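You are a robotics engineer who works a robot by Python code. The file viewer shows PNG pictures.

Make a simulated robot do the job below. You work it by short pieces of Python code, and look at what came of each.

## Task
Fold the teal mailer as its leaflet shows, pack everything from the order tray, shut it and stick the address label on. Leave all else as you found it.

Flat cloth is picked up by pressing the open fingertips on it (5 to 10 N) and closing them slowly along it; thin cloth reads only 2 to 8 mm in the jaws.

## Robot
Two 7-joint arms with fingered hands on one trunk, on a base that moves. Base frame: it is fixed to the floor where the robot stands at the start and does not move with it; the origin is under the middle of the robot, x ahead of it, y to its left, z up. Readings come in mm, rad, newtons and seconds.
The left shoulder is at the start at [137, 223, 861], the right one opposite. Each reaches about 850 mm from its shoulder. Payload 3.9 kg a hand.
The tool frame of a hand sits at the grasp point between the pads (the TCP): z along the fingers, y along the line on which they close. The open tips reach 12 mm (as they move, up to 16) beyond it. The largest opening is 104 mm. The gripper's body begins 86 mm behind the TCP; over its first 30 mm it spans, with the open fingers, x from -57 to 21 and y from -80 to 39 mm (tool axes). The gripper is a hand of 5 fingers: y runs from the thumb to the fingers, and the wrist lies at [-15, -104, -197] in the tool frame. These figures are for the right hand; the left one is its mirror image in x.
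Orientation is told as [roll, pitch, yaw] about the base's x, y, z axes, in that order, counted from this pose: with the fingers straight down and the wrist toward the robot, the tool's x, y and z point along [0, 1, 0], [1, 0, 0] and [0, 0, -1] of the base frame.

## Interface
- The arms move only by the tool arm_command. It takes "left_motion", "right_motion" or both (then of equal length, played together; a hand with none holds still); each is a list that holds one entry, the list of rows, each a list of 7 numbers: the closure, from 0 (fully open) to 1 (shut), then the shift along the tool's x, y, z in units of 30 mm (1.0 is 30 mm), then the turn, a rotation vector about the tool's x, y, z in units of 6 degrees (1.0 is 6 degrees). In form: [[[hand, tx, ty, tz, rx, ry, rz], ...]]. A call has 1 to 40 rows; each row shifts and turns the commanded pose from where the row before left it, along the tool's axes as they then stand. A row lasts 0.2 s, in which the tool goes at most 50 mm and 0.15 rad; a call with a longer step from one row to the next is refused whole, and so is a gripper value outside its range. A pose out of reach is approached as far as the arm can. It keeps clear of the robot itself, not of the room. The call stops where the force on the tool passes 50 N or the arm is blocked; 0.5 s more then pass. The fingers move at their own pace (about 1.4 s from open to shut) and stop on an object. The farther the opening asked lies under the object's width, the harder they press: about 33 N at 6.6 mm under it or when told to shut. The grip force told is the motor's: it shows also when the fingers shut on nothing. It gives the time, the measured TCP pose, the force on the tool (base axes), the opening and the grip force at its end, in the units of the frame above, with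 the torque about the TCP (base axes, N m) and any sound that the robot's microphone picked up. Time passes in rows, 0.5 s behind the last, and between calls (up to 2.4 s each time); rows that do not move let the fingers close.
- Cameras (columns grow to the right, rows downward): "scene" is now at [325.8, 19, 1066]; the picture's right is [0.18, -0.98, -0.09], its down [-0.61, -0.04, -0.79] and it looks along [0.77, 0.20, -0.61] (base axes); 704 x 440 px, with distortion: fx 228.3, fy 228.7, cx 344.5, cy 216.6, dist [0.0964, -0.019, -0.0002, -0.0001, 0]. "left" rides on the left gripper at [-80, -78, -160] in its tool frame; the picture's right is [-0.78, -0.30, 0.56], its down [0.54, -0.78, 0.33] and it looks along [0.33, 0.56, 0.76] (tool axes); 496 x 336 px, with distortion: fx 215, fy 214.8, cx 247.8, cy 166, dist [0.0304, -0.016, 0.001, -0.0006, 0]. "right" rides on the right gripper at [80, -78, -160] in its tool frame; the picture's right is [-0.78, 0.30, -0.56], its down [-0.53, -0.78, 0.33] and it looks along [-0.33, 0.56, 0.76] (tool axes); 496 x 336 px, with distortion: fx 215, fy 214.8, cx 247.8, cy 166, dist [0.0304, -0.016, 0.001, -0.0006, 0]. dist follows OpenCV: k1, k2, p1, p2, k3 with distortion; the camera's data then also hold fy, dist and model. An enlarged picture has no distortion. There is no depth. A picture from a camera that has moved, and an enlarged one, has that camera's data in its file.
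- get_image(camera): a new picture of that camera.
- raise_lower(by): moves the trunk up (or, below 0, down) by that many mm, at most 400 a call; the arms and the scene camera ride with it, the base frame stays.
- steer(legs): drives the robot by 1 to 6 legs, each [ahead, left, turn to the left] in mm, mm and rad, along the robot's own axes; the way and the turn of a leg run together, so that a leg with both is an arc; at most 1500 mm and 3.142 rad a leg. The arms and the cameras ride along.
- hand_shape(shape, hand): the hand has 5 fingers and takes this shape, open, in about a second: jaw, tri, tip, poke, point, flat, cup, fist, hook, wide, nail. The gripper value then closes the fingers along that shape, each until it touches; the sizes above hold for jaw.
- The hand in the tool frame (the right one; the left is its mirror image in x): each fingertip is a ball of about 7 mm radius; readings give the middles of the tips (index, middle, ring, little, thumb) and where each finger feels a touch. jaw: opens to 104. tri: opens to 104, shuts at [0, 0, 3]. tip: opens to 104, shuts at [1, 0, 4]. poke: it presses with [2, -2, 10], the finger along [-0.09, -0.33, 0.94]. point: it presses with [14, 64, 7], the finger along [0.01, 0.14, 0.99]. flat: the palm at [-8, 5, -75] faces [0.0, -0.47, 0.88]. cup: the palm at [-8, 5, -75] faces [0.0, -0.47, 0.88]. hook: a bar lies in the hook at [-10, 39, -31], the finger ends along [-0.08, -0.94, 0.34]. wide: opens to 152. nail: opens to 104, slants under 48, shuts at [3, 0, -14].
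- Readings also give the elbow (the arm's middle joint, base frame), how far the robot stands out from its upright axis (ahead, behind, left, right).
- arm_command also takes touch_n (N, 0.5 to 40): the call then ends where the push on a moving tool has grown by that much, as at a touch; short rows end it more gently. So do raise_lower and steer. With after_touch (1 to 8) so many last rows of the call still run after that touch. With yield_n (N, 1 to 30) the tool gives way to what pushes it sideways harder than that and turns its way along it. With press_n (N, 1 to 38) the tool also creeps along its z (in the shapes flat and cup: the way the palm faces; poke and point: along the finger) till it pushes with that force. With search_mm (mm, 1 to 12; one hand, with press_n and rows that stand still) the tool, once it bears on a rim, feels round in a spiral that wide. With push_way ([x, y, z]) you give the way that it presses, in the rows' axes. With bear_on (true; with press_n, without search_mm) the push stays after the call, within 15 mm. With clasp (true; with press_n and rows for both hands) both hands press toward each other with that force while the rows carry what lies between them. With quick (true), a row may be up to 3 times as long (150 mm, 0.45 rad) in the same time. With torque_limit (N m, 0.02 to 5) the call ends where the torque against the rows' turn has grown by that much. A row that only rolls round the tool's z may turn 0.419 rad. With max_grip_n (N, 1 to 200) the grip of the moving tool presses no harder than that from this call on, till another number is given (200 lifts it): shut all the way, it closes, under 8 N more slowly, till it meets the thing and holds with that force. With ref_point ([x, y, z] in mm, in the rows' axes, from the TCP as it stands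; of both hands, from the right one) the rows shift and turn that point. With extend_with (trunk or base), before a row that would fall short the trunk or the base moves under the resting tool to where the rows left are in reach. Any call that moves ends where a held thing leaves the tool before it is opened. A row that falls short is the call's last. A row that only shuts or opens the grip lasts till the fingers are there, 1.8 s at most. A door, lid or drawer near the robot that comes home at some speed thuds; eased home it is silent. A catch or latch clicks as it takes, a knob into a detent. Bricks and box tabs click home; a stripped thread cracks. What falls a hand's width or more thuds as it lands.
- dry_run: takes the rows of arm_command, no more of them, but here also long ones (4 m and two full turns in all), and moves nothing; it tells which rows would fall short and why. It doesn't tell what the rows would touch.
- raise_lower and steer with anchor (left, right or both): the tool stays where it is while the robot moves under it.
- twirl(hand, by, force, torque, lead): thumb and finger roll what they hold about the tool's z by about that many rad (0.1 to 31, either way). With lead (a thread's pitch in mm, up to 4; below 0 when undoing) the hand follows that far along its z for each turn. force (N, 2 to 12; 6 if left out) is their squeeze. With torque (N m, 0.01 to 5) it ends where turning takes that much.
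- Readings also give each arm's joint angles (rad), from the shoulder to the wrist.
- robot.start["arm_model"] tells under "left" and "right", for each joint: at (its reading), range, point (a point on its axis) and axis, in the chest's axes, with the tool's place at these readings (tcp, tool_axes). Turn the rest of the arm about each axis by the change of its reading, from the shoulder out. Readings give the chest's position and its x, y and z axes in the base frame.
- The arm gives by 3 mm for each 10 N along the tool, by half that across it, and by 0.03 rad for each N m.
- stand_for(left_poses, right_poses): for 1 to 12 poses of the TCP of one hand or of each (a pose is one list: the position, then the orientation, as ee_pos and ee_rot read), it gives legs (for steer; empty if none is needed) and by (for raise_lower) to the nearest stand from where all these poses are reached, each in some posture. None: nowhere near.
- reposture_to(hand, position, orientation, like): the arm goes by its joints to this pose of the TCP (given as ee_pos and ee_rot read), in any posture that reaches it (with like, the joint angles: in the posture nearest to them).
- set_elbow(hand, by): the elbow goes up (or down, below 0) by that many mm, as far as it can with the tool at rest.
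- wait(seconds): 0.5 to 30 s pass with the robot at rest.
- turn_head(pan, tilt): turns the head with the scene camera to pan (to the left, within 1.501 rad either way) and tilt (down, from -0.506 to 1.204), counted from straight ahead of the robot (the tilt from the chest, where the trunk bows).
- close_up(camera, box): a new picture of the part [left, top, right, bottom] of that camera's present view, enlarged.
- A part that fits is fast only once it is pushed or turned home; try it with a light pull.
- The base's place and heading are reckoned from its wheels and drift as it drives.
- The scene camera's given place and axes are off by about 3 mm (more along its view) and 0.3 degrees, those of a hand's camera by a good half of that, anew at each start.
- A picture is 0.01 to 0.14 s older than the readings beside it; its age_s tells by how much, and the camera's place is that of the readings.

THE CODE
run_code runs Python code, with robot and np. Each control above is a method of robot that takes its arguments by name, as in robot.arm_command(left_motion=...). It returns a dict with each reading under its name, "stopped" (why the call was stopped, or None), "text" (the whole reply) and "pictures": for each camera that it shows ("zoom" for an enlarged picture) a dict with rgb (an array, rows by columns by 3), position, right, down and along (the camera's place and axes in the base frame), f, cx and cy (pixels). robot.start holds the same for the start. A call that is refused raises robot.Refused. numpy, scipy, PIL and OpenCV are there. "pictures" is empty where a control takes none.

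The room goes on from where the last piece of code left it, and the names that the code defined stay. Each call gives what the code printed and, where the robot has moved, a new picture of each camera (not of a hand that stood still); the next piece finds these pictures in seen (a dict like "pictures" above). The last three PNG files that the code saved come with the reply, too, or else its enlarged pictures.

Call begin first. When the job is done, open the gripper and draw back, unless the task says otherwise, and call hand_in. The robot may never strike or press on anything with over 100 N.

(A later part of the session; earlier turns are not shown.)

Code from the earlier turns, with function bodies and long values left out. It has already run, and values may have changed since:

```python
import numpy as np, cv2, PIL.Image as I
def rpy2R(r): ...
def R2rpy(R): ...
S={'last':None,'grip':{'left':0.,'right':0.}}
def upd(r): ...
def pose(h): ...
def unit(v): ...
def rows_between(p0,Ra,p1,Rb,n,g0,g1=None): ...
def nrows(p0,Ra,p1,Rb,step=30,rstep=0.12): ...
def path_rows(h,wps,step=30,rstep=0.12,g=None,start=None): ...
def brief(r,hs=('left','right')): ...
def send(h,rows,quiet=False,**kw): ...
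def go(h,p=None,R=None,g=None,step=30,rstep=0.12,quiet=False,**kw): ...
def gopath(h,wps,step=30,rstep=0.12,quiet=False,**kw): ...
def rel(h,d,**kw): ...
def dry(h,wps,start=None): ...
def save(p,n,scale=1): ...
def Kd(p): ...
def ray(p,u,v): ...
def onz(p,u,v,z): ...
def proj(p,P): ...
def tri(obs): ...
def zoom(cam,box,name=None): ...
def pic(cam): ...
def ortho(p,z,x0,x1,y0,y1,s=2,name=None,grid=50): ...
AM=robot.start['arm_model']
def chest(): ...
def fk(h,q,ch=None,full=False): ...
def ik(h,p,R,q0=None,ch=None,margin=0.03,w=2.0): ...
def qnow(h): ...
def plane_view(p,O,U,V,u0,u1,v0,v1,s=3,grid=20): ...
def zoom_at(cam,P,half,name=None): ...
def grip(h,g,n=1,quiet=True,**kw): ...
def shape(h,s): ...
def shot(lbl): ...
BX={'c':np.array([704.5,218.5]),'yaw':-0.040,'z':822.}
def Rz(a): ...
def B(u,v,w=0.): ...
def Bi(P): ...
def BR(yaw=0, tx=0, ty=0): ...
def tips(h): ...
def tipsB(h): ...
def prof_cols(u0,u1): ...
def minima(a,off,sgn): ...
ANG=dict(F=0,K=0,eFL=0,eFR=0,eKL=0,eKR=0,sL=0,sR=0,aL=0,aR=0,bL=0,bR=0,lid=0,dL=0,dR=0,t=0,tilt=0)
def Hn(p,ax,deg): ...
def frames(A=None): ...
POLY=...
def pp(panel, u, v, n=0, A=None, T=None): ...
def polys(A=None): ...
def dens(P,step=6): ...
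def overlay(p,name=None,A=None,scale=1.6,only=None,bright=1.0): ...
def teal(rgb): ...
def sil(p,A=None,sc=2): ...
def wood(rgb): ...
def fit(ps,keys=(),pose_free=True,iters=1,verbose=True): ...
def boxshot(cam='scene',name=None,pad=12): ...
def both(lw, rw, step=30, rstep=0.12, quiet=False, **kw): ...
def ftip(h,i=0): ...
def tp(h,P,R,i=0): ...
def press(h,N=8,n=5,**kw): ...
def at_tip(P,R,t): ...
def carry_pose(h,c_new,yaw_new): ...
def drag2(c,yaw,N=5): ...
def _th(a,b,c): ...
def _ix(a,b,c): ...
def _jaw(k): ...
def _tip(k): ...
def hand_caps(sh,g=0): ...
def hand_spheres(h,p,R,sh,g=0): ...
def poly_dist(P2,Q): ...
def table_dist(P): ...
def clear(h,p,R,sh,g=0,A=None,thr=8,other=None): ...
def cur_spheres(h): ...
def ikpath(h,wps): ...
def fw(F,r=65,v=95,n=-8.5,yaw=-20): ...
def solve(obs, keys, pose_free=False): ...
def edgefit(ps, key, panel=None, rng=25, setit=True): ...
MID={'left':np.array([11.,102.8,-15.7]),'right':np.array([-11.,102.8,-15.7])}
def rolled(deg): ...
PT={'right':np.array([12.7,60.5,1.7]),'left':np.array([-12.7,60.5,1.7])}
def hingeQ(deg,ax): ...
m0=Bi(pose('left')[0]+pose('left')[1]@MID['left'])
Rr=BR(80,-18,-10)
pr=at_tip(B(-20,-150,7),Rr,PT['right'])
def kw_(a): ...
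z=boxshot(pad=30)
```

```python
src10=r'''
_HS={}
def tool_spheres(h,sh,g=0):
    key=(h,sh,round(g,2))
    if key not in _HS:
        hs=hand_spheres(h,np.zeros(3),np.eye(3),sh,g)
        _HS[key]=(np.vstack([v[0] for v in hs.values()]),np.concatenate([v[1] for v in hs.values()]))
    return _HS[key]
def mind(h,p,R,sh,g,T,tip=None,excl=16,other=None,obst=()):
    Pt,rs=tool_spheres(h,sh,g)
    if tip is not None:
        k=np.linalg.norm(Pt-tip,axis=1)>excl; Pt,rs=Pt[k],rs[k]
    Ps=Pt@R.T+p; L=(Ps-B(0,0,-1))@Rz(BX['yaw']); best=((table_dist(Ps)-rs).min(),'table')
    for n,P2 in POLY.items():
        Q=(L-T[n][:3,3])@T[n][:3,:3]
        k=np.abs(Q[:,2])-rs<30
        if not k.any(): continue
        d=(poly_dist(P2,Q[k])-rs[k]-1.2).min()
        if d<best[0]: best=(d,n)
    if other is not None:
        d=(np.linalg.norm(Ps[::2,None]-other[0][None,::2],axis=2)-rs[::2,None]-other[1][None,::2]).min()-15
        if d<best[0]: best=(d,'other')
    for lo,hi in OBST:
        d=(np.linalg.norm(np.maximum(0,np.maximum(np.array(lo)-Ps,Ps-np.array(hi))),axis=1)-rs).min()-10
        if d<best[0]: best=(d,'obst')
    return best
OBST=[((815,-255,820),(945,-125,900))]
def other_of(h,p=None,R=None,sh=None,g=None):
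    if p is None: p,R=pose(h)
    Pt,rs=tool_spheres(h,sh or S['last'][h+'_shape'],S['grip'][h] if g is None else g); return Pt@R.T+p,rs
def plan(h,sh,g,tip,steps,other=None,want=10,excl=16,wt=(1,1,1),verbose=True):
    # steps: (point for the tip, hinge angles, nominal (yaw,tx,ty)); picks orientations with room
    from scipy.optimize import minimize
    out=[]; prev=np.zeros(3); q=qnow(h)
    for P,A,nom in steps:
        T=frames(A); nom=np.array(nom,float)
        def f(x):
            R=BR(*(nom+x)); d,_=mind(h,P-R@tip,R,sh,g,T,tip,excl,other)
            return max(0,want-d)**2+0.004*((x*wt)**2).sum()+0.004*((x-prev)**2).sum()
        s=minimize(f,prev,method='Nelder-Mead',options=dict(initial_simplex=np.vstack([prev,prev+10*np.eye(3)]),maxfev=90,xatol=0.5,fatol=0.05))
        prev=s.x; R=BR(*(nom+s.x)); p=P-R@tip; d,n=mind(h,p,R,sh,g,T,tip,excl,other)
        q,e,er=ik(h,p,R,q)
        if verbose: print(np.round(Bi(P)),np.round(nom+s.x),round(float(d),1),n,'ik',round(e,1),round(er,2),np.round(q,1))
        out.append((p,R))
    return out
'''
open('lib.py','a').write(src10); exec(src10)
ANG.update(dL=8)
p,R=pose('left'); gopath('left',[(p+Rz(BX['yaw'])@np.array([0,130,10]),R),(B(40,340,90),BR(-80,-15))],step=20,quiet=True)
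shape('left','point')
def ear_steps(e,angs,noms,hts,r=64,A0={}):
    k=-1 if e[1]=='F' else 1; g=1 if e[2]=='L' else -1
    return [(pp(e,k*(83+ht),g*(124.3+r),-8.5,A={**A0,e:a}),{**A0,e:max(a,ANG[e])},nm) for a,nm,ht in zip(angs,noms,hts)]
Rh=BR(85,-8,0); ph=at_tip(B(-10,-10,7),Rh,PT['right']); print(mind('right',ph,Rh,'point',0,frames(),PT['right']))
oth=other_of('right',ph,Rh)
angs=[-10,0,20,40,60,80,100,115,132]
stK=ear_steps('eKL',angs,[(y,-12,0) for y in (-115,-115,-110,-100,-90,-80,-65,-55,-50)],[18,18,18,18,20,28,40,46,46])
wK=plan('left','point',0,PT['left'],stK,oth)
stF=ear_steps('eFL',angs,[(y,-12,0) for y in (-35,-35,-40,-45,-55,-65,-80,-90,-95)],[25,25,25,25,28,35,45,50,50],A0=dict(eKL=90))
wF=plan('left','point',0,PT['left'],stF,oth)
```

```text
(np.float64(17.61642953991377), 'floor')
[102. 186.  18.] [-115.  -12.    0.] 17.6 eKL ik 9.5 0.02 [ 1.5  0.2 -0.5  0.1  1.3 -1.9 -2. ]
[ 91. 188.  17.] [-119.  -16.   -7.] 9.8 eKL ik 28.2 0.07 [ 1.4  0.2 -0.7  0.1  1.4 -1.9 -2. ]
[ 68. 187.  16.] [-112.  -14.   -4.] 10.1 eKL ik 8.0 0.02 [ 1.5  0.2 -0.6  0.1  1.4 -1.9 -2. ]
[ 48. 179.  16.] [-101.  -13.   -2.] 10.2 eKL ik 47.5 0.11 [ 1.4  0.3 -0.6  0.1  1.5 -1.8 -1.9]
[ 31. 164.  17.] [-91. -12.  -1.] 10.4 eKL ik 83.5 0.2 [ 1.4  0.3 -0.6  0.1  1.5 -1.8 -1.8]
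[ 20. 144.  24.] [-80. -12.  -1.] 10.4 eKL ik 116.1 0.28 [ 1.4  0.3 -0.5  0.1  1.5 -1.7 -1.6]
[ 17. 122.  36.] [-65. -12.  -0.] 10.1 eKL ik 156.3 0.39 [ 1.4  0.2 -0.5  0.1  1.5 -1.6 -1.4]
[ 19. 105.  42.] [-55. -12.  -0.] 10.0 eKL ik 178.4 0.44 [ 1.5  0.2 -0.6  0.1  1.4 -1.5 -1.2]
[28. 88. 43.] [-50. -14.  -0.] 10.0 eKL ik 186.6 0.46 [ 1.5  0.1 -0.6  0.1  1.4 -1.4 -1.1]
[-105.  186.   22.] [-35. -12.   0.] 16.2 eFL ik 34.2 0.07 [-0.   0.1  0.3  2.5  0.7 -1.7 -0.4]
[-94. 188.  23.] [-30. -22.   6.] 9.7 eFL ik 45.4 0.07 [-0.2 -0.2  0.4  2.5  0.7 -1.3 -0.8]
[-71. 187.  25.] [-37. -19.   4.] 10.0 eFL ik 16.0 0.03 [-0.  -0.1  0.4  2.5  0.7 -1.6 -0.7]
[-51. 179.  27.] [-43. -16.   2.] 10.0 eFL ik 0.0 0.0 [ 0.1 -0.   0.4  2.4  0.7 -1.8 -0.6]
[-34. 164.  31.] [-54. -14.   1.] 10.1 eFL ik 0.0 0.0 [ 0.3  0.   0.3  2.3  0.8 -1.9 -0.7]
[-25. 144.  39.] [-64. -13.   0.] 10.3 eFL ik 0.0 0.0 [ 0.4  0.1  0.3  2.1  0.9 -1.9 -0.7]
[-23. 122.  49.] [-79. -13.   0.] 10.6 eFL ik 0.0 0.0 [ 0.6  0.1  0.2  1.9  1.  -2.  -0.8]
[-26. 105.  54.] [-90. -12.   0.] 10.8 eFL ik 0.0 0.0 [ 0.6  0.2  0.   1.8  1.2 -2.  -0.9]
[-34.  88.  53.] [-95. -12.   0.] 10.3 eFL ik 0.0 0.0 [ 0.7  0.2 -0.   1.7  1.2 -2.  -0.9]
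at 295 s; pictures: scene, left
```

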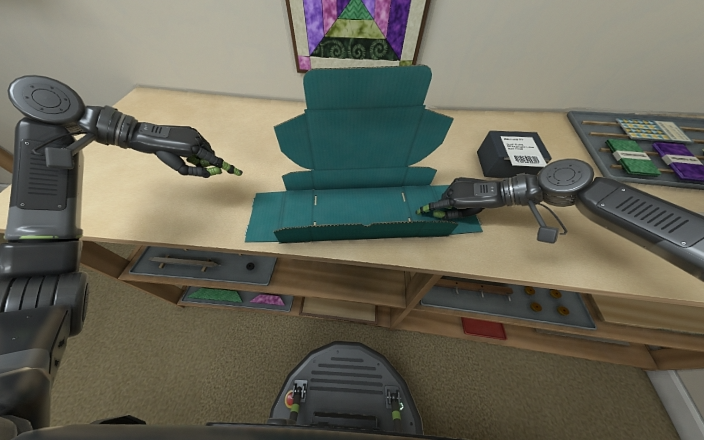

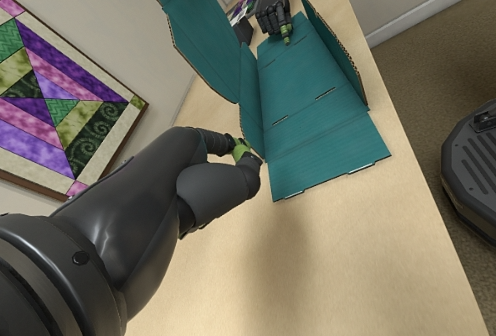

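```python
src11=r'''
_ik=ik
def ik(h,p,R,q0=None,ch=None,margin=0.03,w=2.0):
    if q0 is None: q0=qnow(h)
    q0=np.array(q0,float); q0[3]=max(q0[3],0.6)
    return _ik(h,p,R,q0,ch,margin,w)
def shoulder(h):
    cp,cR=chest(); return cp+cR@np.array(AM[h]['point'][1])
def wrist(h,p,R): return p+R@np.array([15 if h=='left' else -15,-104,-197.])
def plan(h,sh,g,tip,steps,other=None,want=10,excl=16,wt=(1,1,1),verbose=True):
    from scipy.optimize import minimize
    out=[]; prev=np.zeros(3); q=qnow(h); sho=shoulder(h)
    for P,A,nom in steps:
        T=frames(A); nom=np.array(nom,float)
        def f(x):
            R=BR(*(nom+x)); p=P-R@tip; d,_=mind(h,p,R,sh,g,T,tip,excl,other); L=np.linalg.norm(wrist(h,p,R)-sho)
            return max(0,want-d)**2+0.004*((x*wt)**2).sum()+0.004*((x-prev)**2).sum()+0.05*max(0,L-605)**2+0.05*max(0,275-L)**2
        s=minimize(f,prev,method='Nelder-Mead',options=dict(initial_simplex=np.vstack([prev,prev+10*np.eye(3)]),maxfev=120,xatol=0.5,fatol=0.05))
        prev=s.x; R=BR(*(nom+s.x)); p=P-R@tip; d,n=mind(h,p,R,sh,g,T,tip,excl,other)
        q,e,er=ik(h,p,R,q)
        if verbose: print(np.round(Bi(P)),np.round(nom+s.x),round(float(d),1),n,'ik',round(e,1),round(er,2),np.round(q,1))
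        out.append((p,R))
    return out
'''
open('lib.py','a').write(src11); exec(src11)
stK=ear_steps('eKL',angs,[(y,-12,0) for y in (-105,-105,-103,-98,-90,-80,-65,-55,-50)],[18,18,18,18,20,28,40,46,46],r=66)
wK=plan('left','point',0,PT['left'],stK,oth,want=6)
stF=ear_steps('eFL',angs,[(y,-12,0) for y in (-65,-65,-65,-65,-68,-72,-80,-90,-95)],[25,25,25,25,28,35,45,50,50],r=66,A0=dict(eKL=90))
wF=plan('left','point',0,PT['left'],stF,oth,want=6)
```

```text
[102. 188.  18.] [-103.  -11.    2.] 15.4 eKL ik 0.1 0.0 [ 1.2  0.4 -0.4  0.7  1.4 -1.8 -1.6]
[ 91. 190.  17.] [-101.   -9.   -4.] 5.6 eKL ik 0.0 0.0 [ 1.2  0.4 -0.4  0.7  1.4 -1.8 -1.5]
[ 68. 189.  16.] [-101.  -11.   -2.] 8.0 eKL ik 0.0 0.0 [ 1.   0.5 -0.4  0.9  1.4 -1.8 -1.4]
[ 46. 180.  15.] [-97. -11.  -1.] 9.5 eKL ik 0.0 0.0 [ 0.9  0.5 -0.3  1.2  1.5 -1.8 -1.3]
[ 29. 165.  17.] [-90. -12.  -1.] 10.1 eKL ik 0.0 0.0 [ 0.8  0.5 -0.2  1.5  1.4 -1.7 -1.1]
[ 18. 144.  24.] [-80. -12.  -0.] 10.3 eKL ik 0.0 0.0 [ 0.6  0.5 -0.2  1.7  1.3 -1.6 -0.8]
[ 15. 121.  36.] [-65. -12.  -0.] 10.2 eKL ik 0.0 0.0 [ 0.5  0.5 -0.1  2.   1.1 -1.5 -0.5]
[ 18. 104.  42.] [-55. -12.  -0.] 10.0 eKL ik 0.0 0.0 [ 0.5  0.4 -0.2  2.1  0.9 -1.5 -0.3]
[26. 86. 43.] [-50. -12.  -0.] 9.5 eKL ik 0.0 0.0 [ 0.5  0.4 -0.2  2.1  0.8 -1.5 -0.2]
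[-105.  188.   22.] [-65. -12.   0.] 11.6 eFL ik 0.0 0.0 [ 0.1  0.5  0.2  2.3  1.3 -1.6 -0.6]
[-94. 190.  23.] [-61. -23.   9.] 5.6 eFL ik 0.0 0.0 [-0.1  0.4  0.4  2.4  1.2 -1.4 -0.8]
[-71. 189.  25.] [-63. -18.   5.] 6.6 eFL ik 0.0 0.0 [ 0.1  0.5  0.3  2.3  1.2 -1.5 -0.7]
[-49. 180.  27.] [-64. -15.   3.] 8.1 eFL ik 0.0 0.0 [ 0.2  0.5  0.2  2.2  1.2 -1.6 -0.6]
[-33. 165.  32.] [-67. -13.   1.] 9.4 eFL ik 0.0 0.0 [ 0.3  0.5  0.1  2.1  1.2 -1.6 -0.6]
[-23. 144.  39.] [-72. -13.   1.] 10.2 eFL ik 0.0 0.0 [ 0.4  0.5  0.   2.   1.2 -1.6 -0.6]
[-21. 121.  50.] [-80. -12.   0.] 10.5 eFL ik 0.0 0.0 [ 0.6  0.4 -0.1  1.9  1.3 -1.7 -0.7]
[-24. 104.  54.] [-90. -12.   0.] 10.9 eFL ik 0.0 0.0 [ 0.7  0.4 -0.1  1.8  1.3 -1.8 -0.8]
[-33.  86.  54.] [-95. -12.   0.] 10.4 eFL ik 0.0 0.0 [ 0.7  0.4 -0.2  1.7  1.4 -1.8 -0.9]
at 295 s; pictures: none, as the robot has not moved
```

```python
gopath('right',[(pose('right')[0]+[0,0,20],None),(ph+[0,0,18],Rh)],step=15,quiet=True); press('right',13,n=8)
z=boxshot(pad=30); fit(z,['K','lid'])
stK=ear_steps('eKL',angs,[(y,-12,0) for y in (-105,-105,-103,-98,-90,-80,-65,-55,-50)],[18,18,18,18,20,28,40,46,46],r=65)
wK=plan('left','point',0,PT['left'],stK,other_of('right'),want=6,verbose=False)
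Vb=lambda u,v,w: Rz(BX['yaw'])@np.array([u,v,w],float)
gopath('left',[(wK[0][0]+Vb(0,70,30),wK[0][1]),(wK[0][0]+Vb(0,45,0),None)],step=20,quiet=True)
gopath('left',[wK[0]],step=8,touch_n=4)
for w_,a in zip(wK[1:7],angs[1:7]):
    r=gopath('left',[w_],step=5,rstep=0.06,quiet=True,touch_n=9); print(a,r['left_contact_force'],r.get('left_touch'),r['stopped'])
    if r['stopped']: break
ANG['eKL']=100; z=boxshot(pad=30); overlay(z,'a.png'); overlay(pic('left'),'b.png',scale=2);
```

```text
right pos [677.3, 139.1, 816.9] rot [0.004, -0.138, 1.601] F [-2.0, -4.1, 13.5] T [0.9, 0.19, 0.1] w 0.1 gf 0.1
  stopped: None | left_mean force: [-0.12, 0.07, 0.01] ; right_mean force: [-0.41, -2.57, 9.42] ; right_still pressing with: 13 ; right_touch: [[14.5, 65.2, 4.1], -, -, -, -] ; right joints allow a turn about the tool's z of: [3.316, -2.269]
fit c [672.55  232.295] yaw 0.0964 {'K': 89.6, 'lid': 0.4} score 0.996
left pos [775.1, 487.3, 832.7] rot [0.069, -0.17, -1.68] F [-0.5, -1.2, -0.3] T [0.0, 0.0, 0.01] w 0.2 gf 0.1
  stopped: None | right_still pressing with: 13 ; right_touch: [[15.1, 63.2, 4.5], -, -, -, -] ; left joints allow a turn about the tool's z of: [0.349, -2.967]
0 [-0.5, -0.1, -0.6] None None
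20 [0.8, 1.2, -0.3] [[-18.1, 66.6, 6.2], None, None, None, None] None
40 [0.6, 1.0, -0.1] [[-18.7, 66.1, 6.1], None, None, None, None] None
60 [0.4, 0.6, -0.2] [[-19.4, 69.4, 6.1], None, None, None, None] None
80 [0.1, 0.8, 0.7] [[-18.5, 67.8, 4.9], None, None, None, None] None
100 [-0.2, 1.5, 0.5] [[-18.7, 69.6, 4.9], None, None, None, None] None
at 316 s; pictures: scene, right, left, a.png, b.png
```

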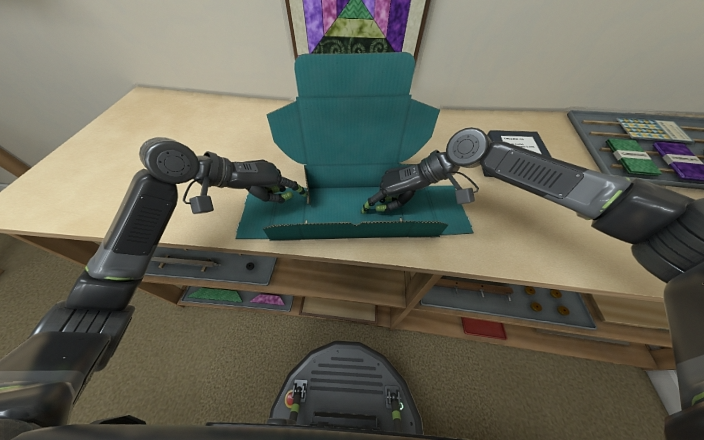

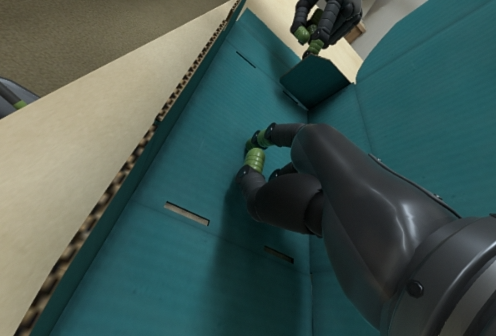

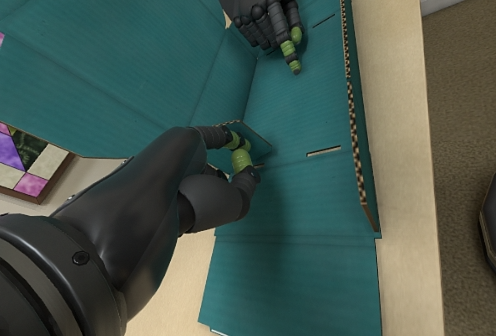

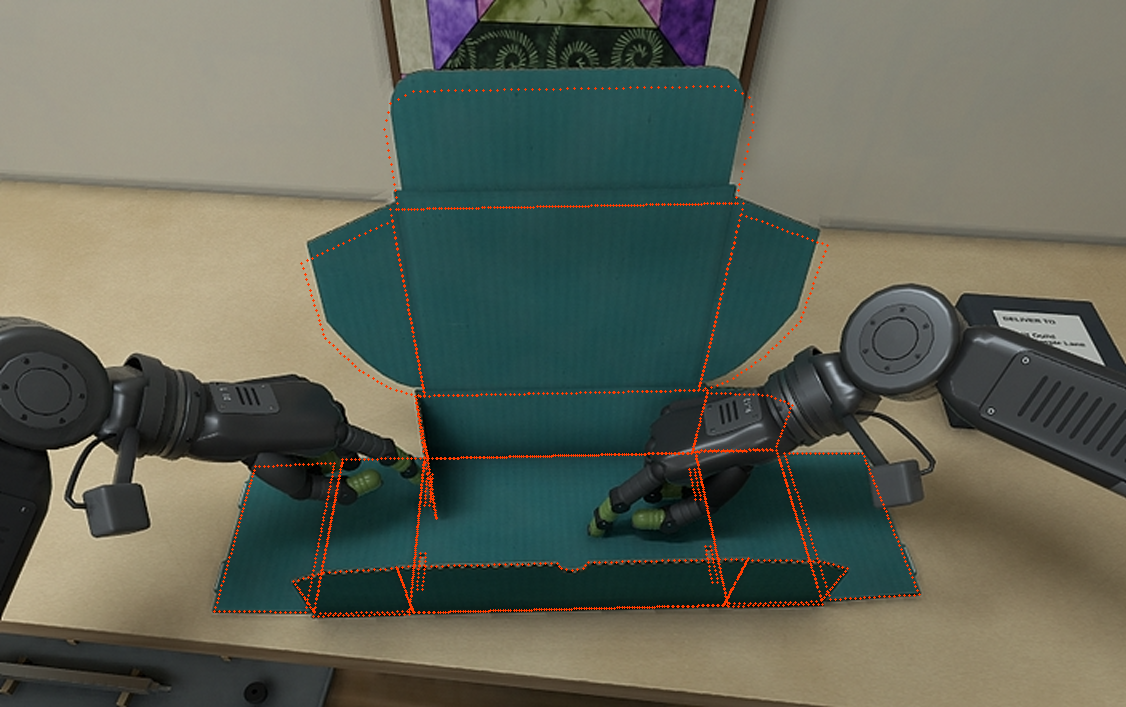

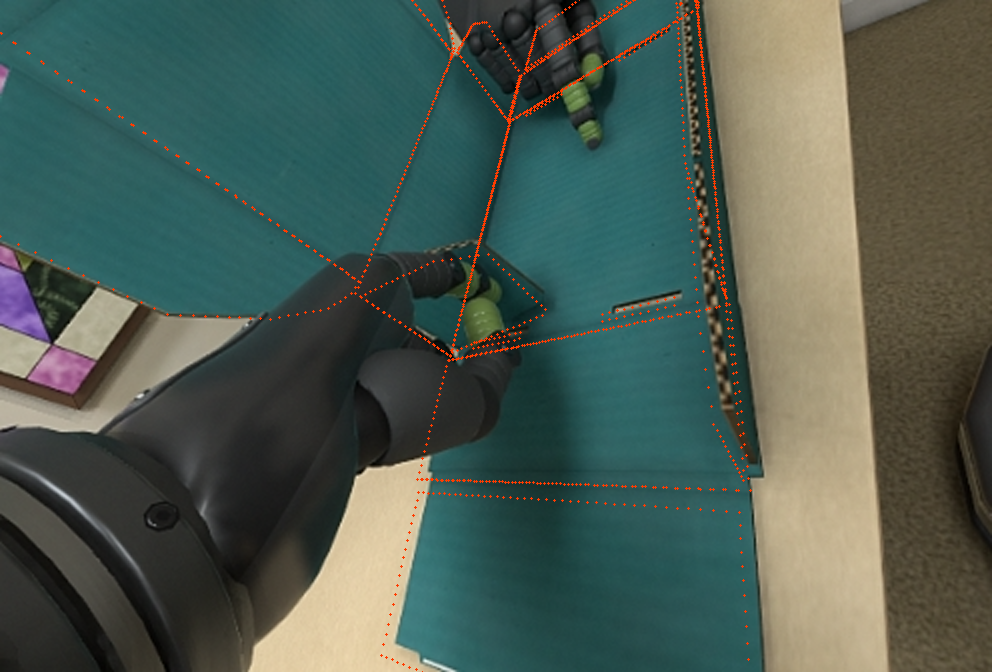

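```python
r=gopath('left',wK[7:],step=5,rstep=0.06,touch_n=9)
zr=pic('right'); ANG['eKL']=130; z=boxshot(pad=30); fit(z,['K','lid']); edgefit([z,zr],'eKL'); overlay(zr,'a.png',scale=2)
r=gopath('left',wK[7:3:-1],step=8,rstep=0.08,quiet=True)
zr=pic('right'); ANG['eKL']=90; z=boxshot(pad=30); fit(z,['K','lid']); edgefit([z,zr,pic('left')],'eKL'); overlay(z,'b.png'); overlay(pic('left'),'c.png',scale=2);
```

```text
left pos [663.0, 372.0, 857.2] rot [-0.004, -0.203, -0.773] F [-0.5, 1.0, -0.1] T [0.02, -0.01, 0.02] w 0.0 gf 0.0
  stopped: None | left_touch: [[-11.0, 70.0, 4.6], -, -, -, -] ; right_still pressing with: 13 ; right_touch: [[14.8, 63.8, 4.4], -, -, -, -] ; left joints allow a turn about the tool's z of: [3.316, -1.396]
fit c [672.618 231.858] yaw 0.0968 {'K': 78.7, 'lid': 2.8} score 0.995
eKL 127.5 0.075
fit c [672.411 232.272] yaw 0.0955 {'K': 79.1, 'lid': 1.7} score 0.996
eKL 88.5 0.202
at 322 s; pictures: scene, left, a.png, b.png, c.png
```

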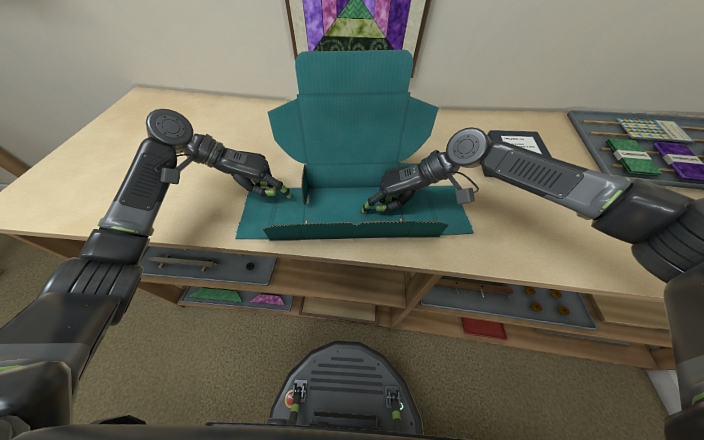

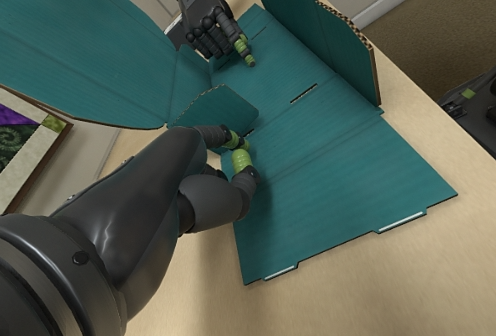

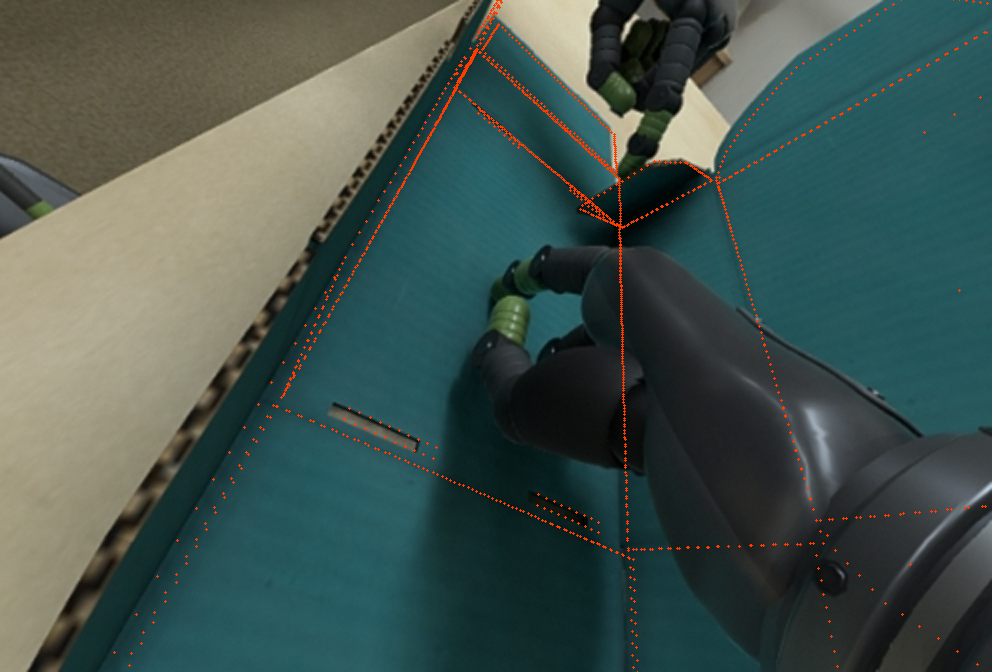

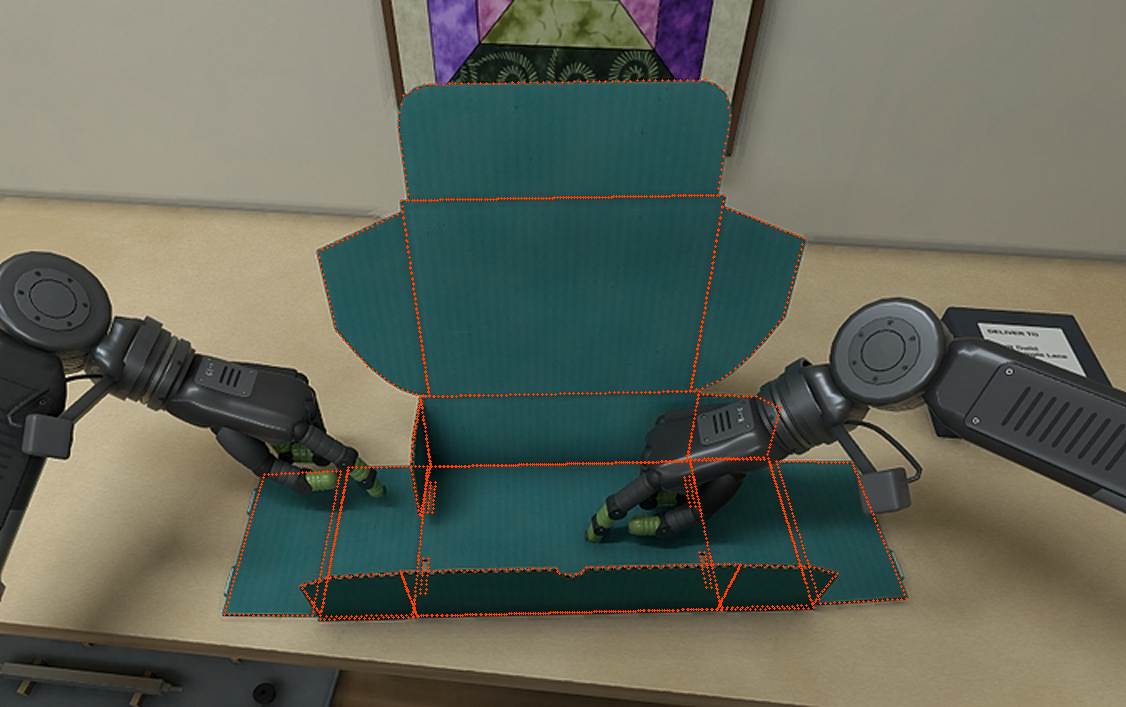

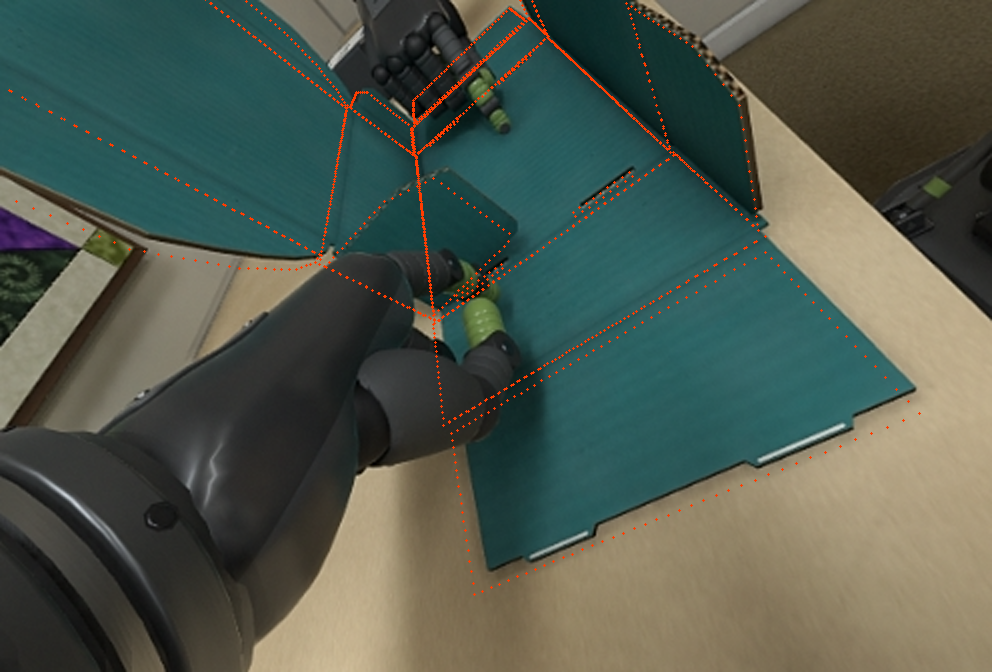

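```python
edgefit(z,'F')
stF=ear_steps('eFL',angs,[(y,-12,0) for y in (-65,-65,-65,-65,-68,-72,-80,-90,-95)],[25,25,25,25,26,30,35,40,40],r=65)
wF=plan('left','point',0,PT['left'],stF,other_of('right'),want=6)
p,R=pose('left')
gopath('left',[(p+Vb(0,90,25),None),(wF[0][0]+Vb(0,65,15),wF[0][1])],step=20,quiet=True)
gopath('left',[wF[0]],step=8,touch_n=4)
r=gopath('left',wF[1:],step=5,rstep=0.06,touch_n=9)
zr=pic('right'); ANG['eFL']=130; z=boxshot(pad=30); edgefit(z,'F'); edgefit([z,zr],'eFL'); overlay(z,'a.png')
r=gopath('left',wF[7:3:-1],step=8,rstep=0.08,quiet=True)
zr=pic('right'); ANG['eFL']=90; z=boxshot(pad=30); fit(z,['K','lid']); edgefit(z,'F'); edgefit([z],'eFL'); overlay(z,'b.png'); overlay(pic('left'),'c.png',scale=2);
```

```text
F 85.0 0.217
[-105.  187.   22.] [-65. -12.   0.] 11.4 eFL ik 0.0 0.0 [ 0.1  0.6  0.3  2.2  1.3 -1.6 -0.6]
[-94. 189.  23.] [-59. -19.  10.] 5.7 eFL ik 0.0 0.0 [-0.1  0.4  0.4  2.4  1.2 -1.4 -0.8]
[-71. 188.  25.] [-62. -16.   5.] 6.5 eFL ik 0.0 0.0 [ 0.1  0.5  0.3  2.2  1.3 -1.5 -0.7]
[-50. 180.  27.] [-63. -14.   3.] 8.0 eFL ik 0.0 0.0 [ 0.2  0.5  0.2  2.1  1.3 -1.6 -0.7]
[-33. 164.  29.] [-67. -13.   1.] 9.2 eFL ik 0.0 0.0 [ 0.3  0.5  0.1  2.   1.3 -1.6 -0.7]
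[-23. 144.  34.] [-72. -12.   1.] 10.1 eFL ik 0.0 0.0 [ 0.4  0.5  0.   2.   1.3 -1.7 -0.7]
[-21. 121.  40.] [-80. -12.   0.] 10.4 eFL ik 0.0 0.0 [ 0.6  0.5 -0.1  1.8  1.3 -1.7 -0.8]
[-24. 105.  44.] [-90. -12.   1.] 6.1 eKL ik 0.0 0.0 [ 0.7  0.4 -0.1  1.7  1.4 -1.8 -0.9]
[-33.  87.  44.] [-91. -11.   5.] 6.0 eKL ik 0.0 0.0 [ 0.6  0.4 -0.2  1.8  1.3 -1.8 -0.9]
left pos [531.1, 465.5, 835.2] rot [0.002, -0.208, -1.032] F [-0.1, -0.8, 0.6] T [0.01, 0.0, -0.01] w 95.9 gf 0.1
  stopped: None | right_still pressing with: 13 ; right_touch: [[15.1, 62.8, 4.1], -, -, -, -] ; left joints allow a turn about the tool's z of: [3.316, -0.698]
left pos [640.1, 377.7, 855.1] rot [0.079, -0.189, -1.506] F [-0.3, 1.2, 0.3] T [-0.04, -0.02, 0.03] w 0.0 gf 0.1
  stopped: None | left_touch: [[-18.5, 68.1, 5.6], -, -, -, -] ; right_still pressing with: 13 ; right_touch: [[15.1, 64.2, 4.4], -, -, -, -] ; left joints allow a turn about the tool's z of: [2.618, -1.92]
F 79.0 0.256
eFL 127.0 0.26
fit c [672.315 231.952] yaw 0.0955 {'K': 79.6, 'lid': 0.8} score 0.997
F 79.0 0.244
eFL 88.0 0.185
at 343 s; pictures: scene, right, left, a.png, b.png, c.png
```

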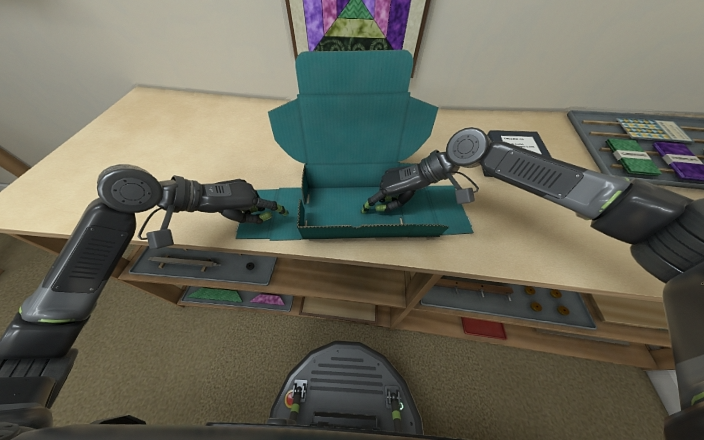

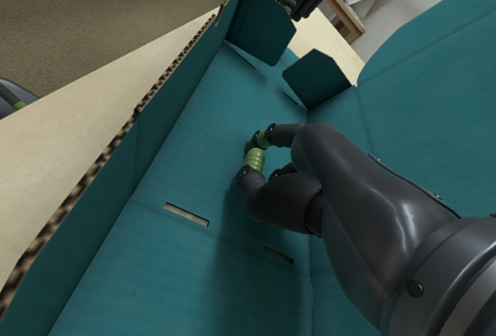

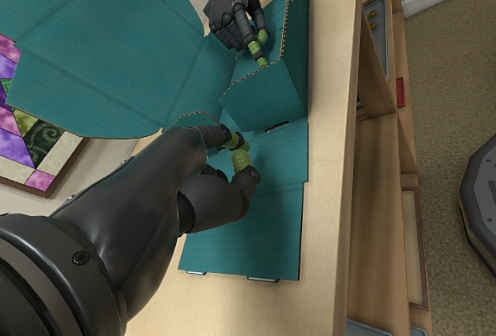

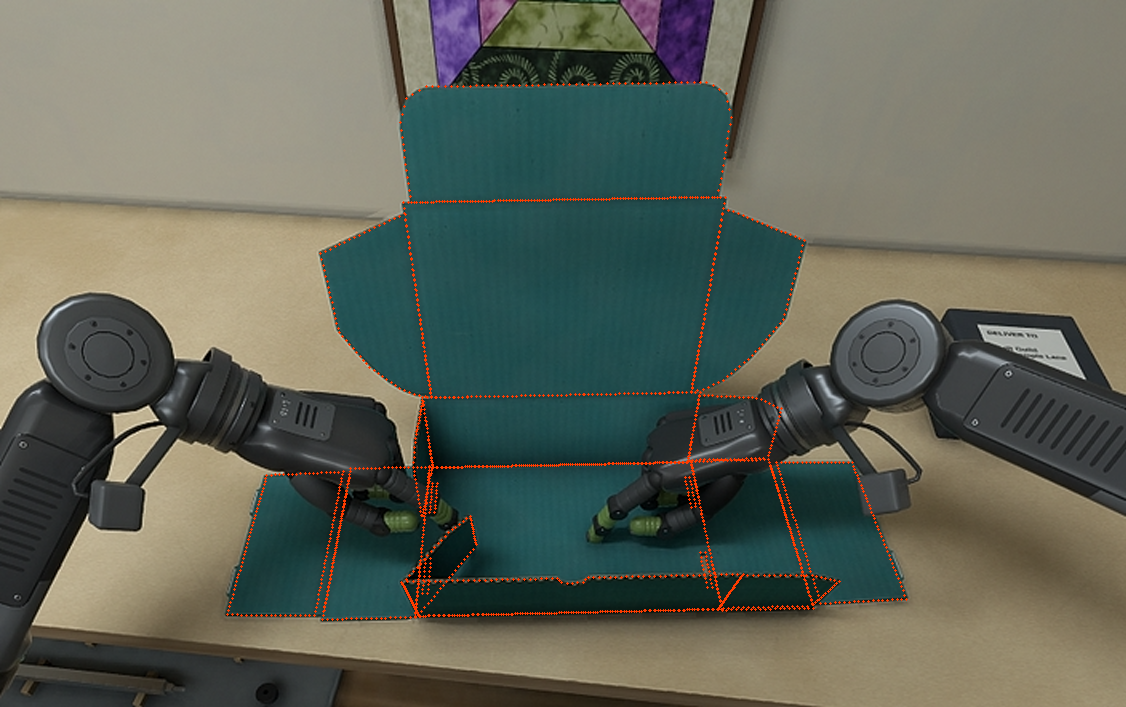

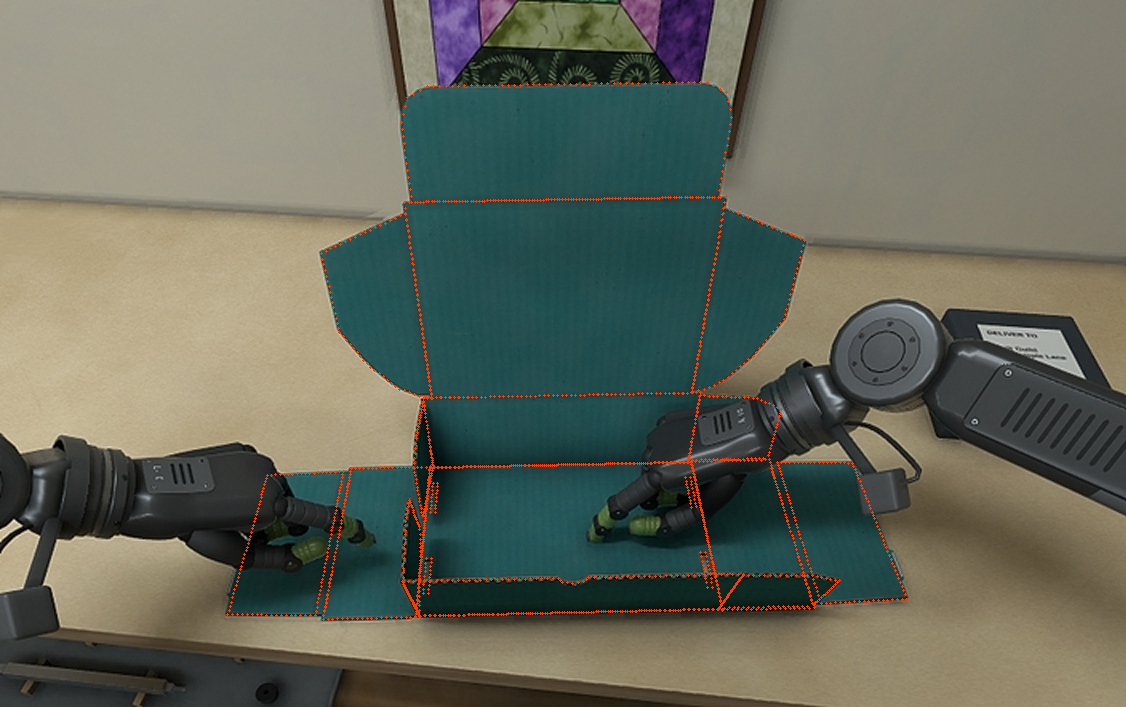

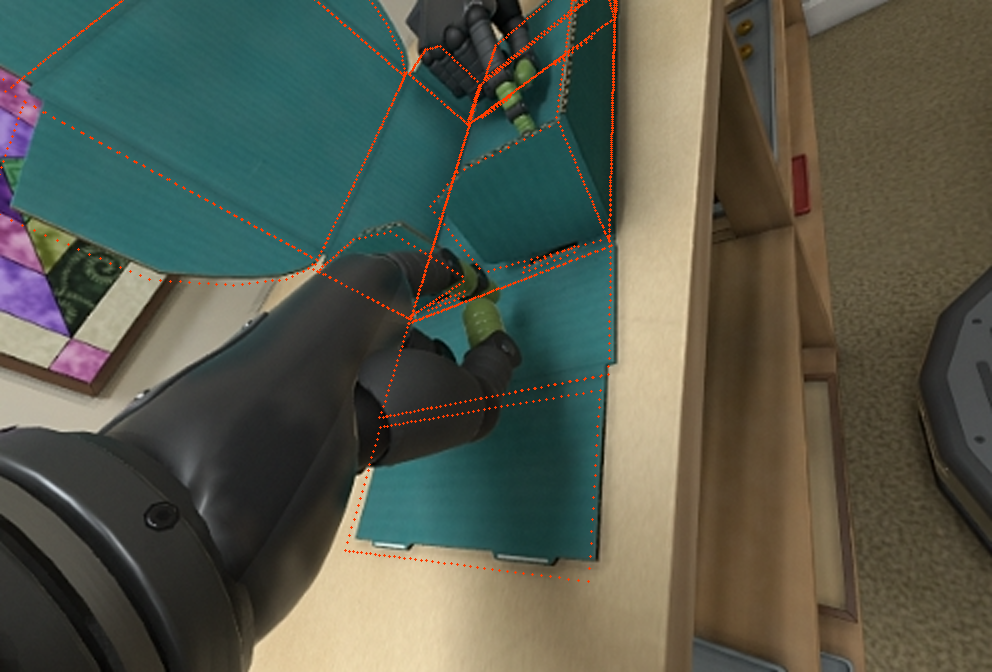

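```python
p,R=pose('right')
gopath('right',[(p+[0,0,25],None)],step=8,quiet=True)
gopath('right',[(p+Vb(0,-160,45),None)],step=20,quiet=True)
z=boxshot(pad=30); fit(z,['K','lid'])
wh=plan('left','point',0,PT['left'],[(B(-5,-5,7),{},(-85,-3,0))],want=14)[0]
p,R=pose('left')
gopath('left',[(p+Vb(0,10,90),None),(wh[0]+[0,0,100],wh[1])],step=20,quiet=True)
gopath('left',[(wh[0]+[0,0,15],wh[1])],step=10,touch_n=4,quiet=True)
press('left',13,n=8)
z=boxshot(pad=30); fit(z,['K','lid']); edgefit(z,'F'); overlay(z,'a.png')
stK=ear_steps('eKR',angs,[(-y,-12,0) for y in (-100,-100,-100,-98,-90,-80,-65,-55,-50)],[18,18,18,18,20,22,25,25,25],r=65)
wK=plan('right','point',0,PT['right'],stK,other_of('left'),want=6)
```

```text
fit c [672.01  231.989] yaw 0.0966 {'K': 79.4, 'lid': 1.4} score 0.997
[-5. -5.  7.] [-85.  -3.   0.] 18.4 floor ik 0.0 0.0 [ 0.8  0.4 -0.5  1.7  1.2 -1.6 -0.6]
left pos [670.0, 286.2, 821.8] rot [0.002, -0.082, -1.393] F [-1.6, 3.6, 13.1] T [-0.88, 0.03, -0.08] w 0.2 gf 0.1
  stopped: None | left_mean force: [-0.16, 3.1, 10.11] ; left_still pressing with: 13 ; left_touch: [[-16.7, 66.1, 3.9], -, -, -, -] ; right_mean force: [-0.15, 0.0, 0.01] ; left joints allow a turn about the tool's z of: [2.618, -1.92]
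fit c [672.171 231.866] yaw 0.0947 {'K': 79.3, 'lid': 1.6} score 0.996
F 79.0 0.244
[ 106. -187.   13.] [82. -5.  1.] 5.5 eKR ik 0.1 0.0 [ 1.5  0.5 -1.4  0.7  2.1 -1.4 -1.5]
[  95. -189.   15.] [61.  8. 23.] 2.3 eKR ik 0.0 0.0 [ 1.5  0.5 -1.5  0.7  2.1 -1.5 -0.9]
[  72. -188.   19.] [71. -2. 20.] 5.2 eKR ik 0.0 0.0 [ 1.5  0.6 -1.4  0.7  2.2 -1.5 -1.1]
[  52. -180.   23.] [83. -7. 10.] 6.3 eKR ik 0.0 0.0 [ 1.4  0.6 -1.4  0.8  2.2 -1.5 -1.3]
[  36. -164.   28.] [82. -9.  5.] 7.8 eKR ik 0.0 0.0 [ 1.4  0.8 -1.3  1.1  2.2 -1.3 -1.3]
[  26. -144.   32.] [ 76. -11.   3.] 9.4 eKR ik 0.0 0.0 [ 1.3  0.9 -1.3  1.4  2.1 -1.1 -1.1]
[  23. -121.   36.] [ 63. -11.   1.] 10.8 eKR ik 0.0 0.0 [ 1.3  1.  -1.4  1.7  1.9 -0.8 -0.7]
[  26. -105.   35.] [ 54. -12.   1.] 11.6 eKR ik 0.0 0.0 [ 1.4  1.  -1.4  1.8  1.7 -0.7 -0.3]
[ 35. -87.  34.] [ 49. -12.   0.] 12.1 eKR ik 0.0 0.0 [ 1.4  1.  -1.4  1.9  1.4 -0.6 -0.1]
at 359 s; pictures: scene, right, left, a.png
```

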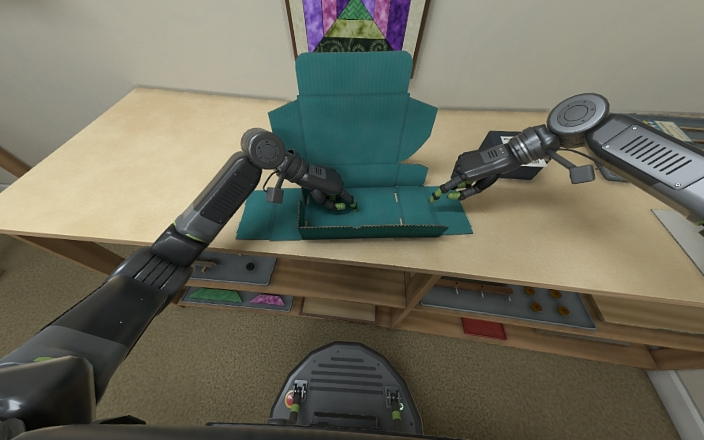

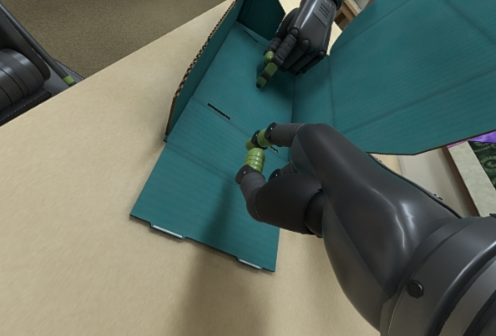

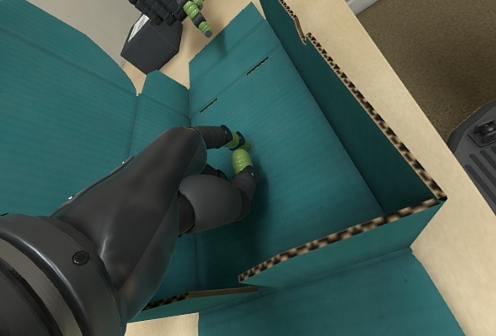

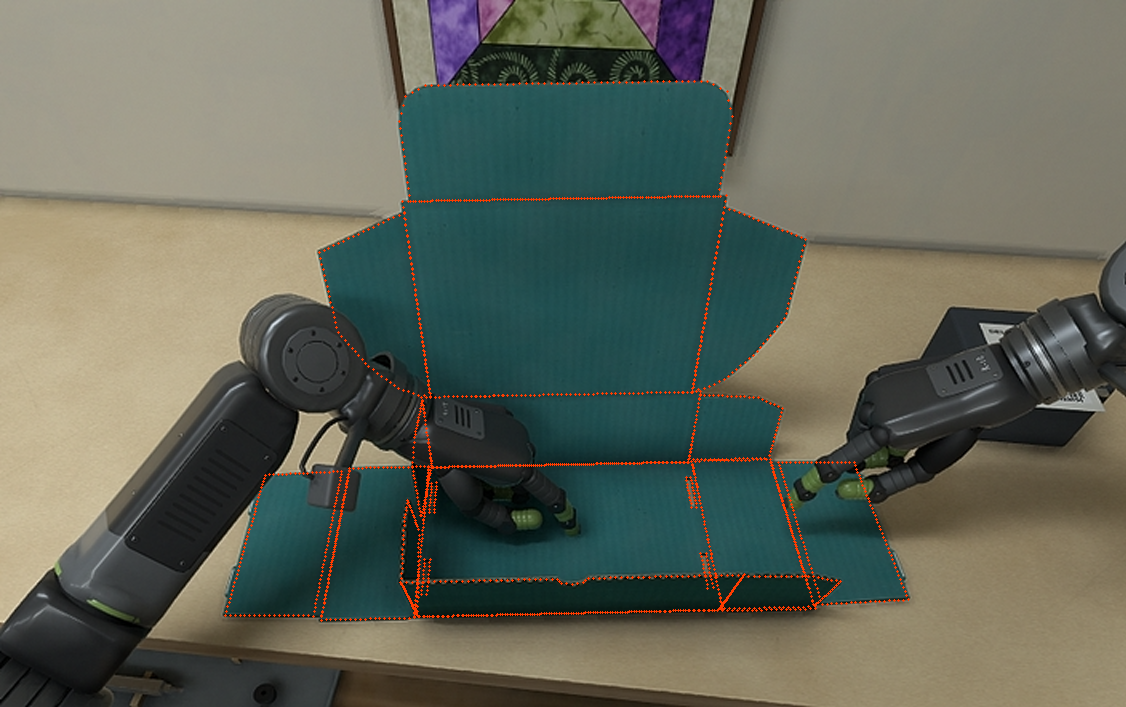

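```python
stK=ear_steps('eKR',angs,[(76,-2,15),(74,0,18),(74,-3,18),(80,-7,10),(80,-9,5),(76,-11,3),(63,-11,0),(54,-12,0),(49,-12,0)],[22,22,20,20,20,22,25,25,25],r=66)
wK=plan('right','point',0,PT['right'],stK,other_of('left'),want=4)
gopath('right',[(wK[0][0]+Vb(0,-55,25),wK[0][1]),(wK[0][0]+Vb(0,-40,0),None)],step=15,quiet=True,touch_n=4)
gopath('right',[wK[0]],step=8,touch_n=4)
r=gopath('right',wK[1:],step=5,rstep=0.06,touch_n=9)
ANG['eKR']=128; z=boxshot(pad=30); fit(z,['K','lid']); edgefit([z,pic('left')],'eKR'); overlay(z,'a.png')
r=gopath('right',wK[7:3:-1],step=8,rstep=0.08,quiet=True)
ANG['eKR']=90; z=boxshot(pad=30); fit(z,['K','lid']); edgefit([z,pic('left')],'eKR'); overlay(z,'b.png');
```

```text
[ 107. -188.   17.] [72. -1. 10.] 4.9 eKR ik 0.0 0.0 [ 1.5  0.6 -1.4  0.7  2.1 -1.4 -1.2]
[  95. -190.   19.] [59. 10. 23.] 2.4 eKR ik 0.0 0.0 [ 1.5  0.5 -1.5  0.7  2.1 -1.5 -0.8]
[  72. -189.   21.] [67.  2. 21.] 4.8 eKR ik 0.0 0.0 [ 1.5  0.6 -1.4  0.8  2.1 -1.5 -1. ]
[  51. -180.   25.] [76. -4. 11.] 5.7 eKR ik 0.0 0.0 [ 1.4  0.7 -1.4  1.   2.1 -1.4 -1.2]
[  35. -165.   28.] [78. -8.  6.] 7.2 eKR ik 0.0 0.0 [ 1.4  0.8 -1.4  1.2  2.1 -1.2 -1.2]
[  25. -144.   32.] [ 75. -10.   3.] 9.3 eKR ik 0.0 0.0 [ 1.4  0.9 -1.3  1.4  2.1 -1.1 -1.1]
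[  22. -121.   36.] [ 62. -11.   0.] 10.4 eKR ik 0.0 0.0 [ 1.4  1.  -1.4  1.7  1.9 -0.8 -0.7]
[  25. -104.   35.] [ 54. -12.   0.] 11.6 eKR ik 0.0 0.0 [ 1.4  1.  -1.4  1.9  1.6 -0.7 -0.3]
[ 34. -86.  34.] [ 49. -12.   0.] 12.1 eKR ik 0.0 0.0 [ 1.3  1.  -1.4  1.9  1.4 -0.6 -0. ]
right pos [794.9, -4.5, 835.2] rot [0.173, -0.016, 1.343] F [0.4, -0.3, -0.7] T [-0.01, 0.01, 0.02] w 96.0 gf 0.1
  stopped: None | left_still pressing with: 13 ; left_touch: [[-15.7, 66.7, 4.6], -, -, -, -] ; right joints allow a turn about the tool's z of: [3.316, -0.175]
right pos [689.8, 92.0, 845.9] rot [0.005, -0.215, 0.948] F [-0.9, -0.1, 0.3] T [0.04, 0.01, 0.0] w 96.1 gf 0.2
  stopped: None | left_still pressing with: 13 ; left_touch: [[-16.1, 64.7, 5.3], -, -, -, -] ; right_touch: [[9.7, 68.4, 5.7], -, -, -, -] ; right joints allow a turn about the tool's z of: [2.793, -2.967]
fit c [672.465 232.328] yaw 0.0941 {'K': 83.3, 'lid': 2.0} score 0.997
eKR 140.0 0.08
fit c [672.278 232.101] yaw 0.0972 {'K': 83.0, 'lid': 1.0} score 0.995
eKR 95.5 0.194
at 381 s; pictures: scene, right, a.png, b.png
```

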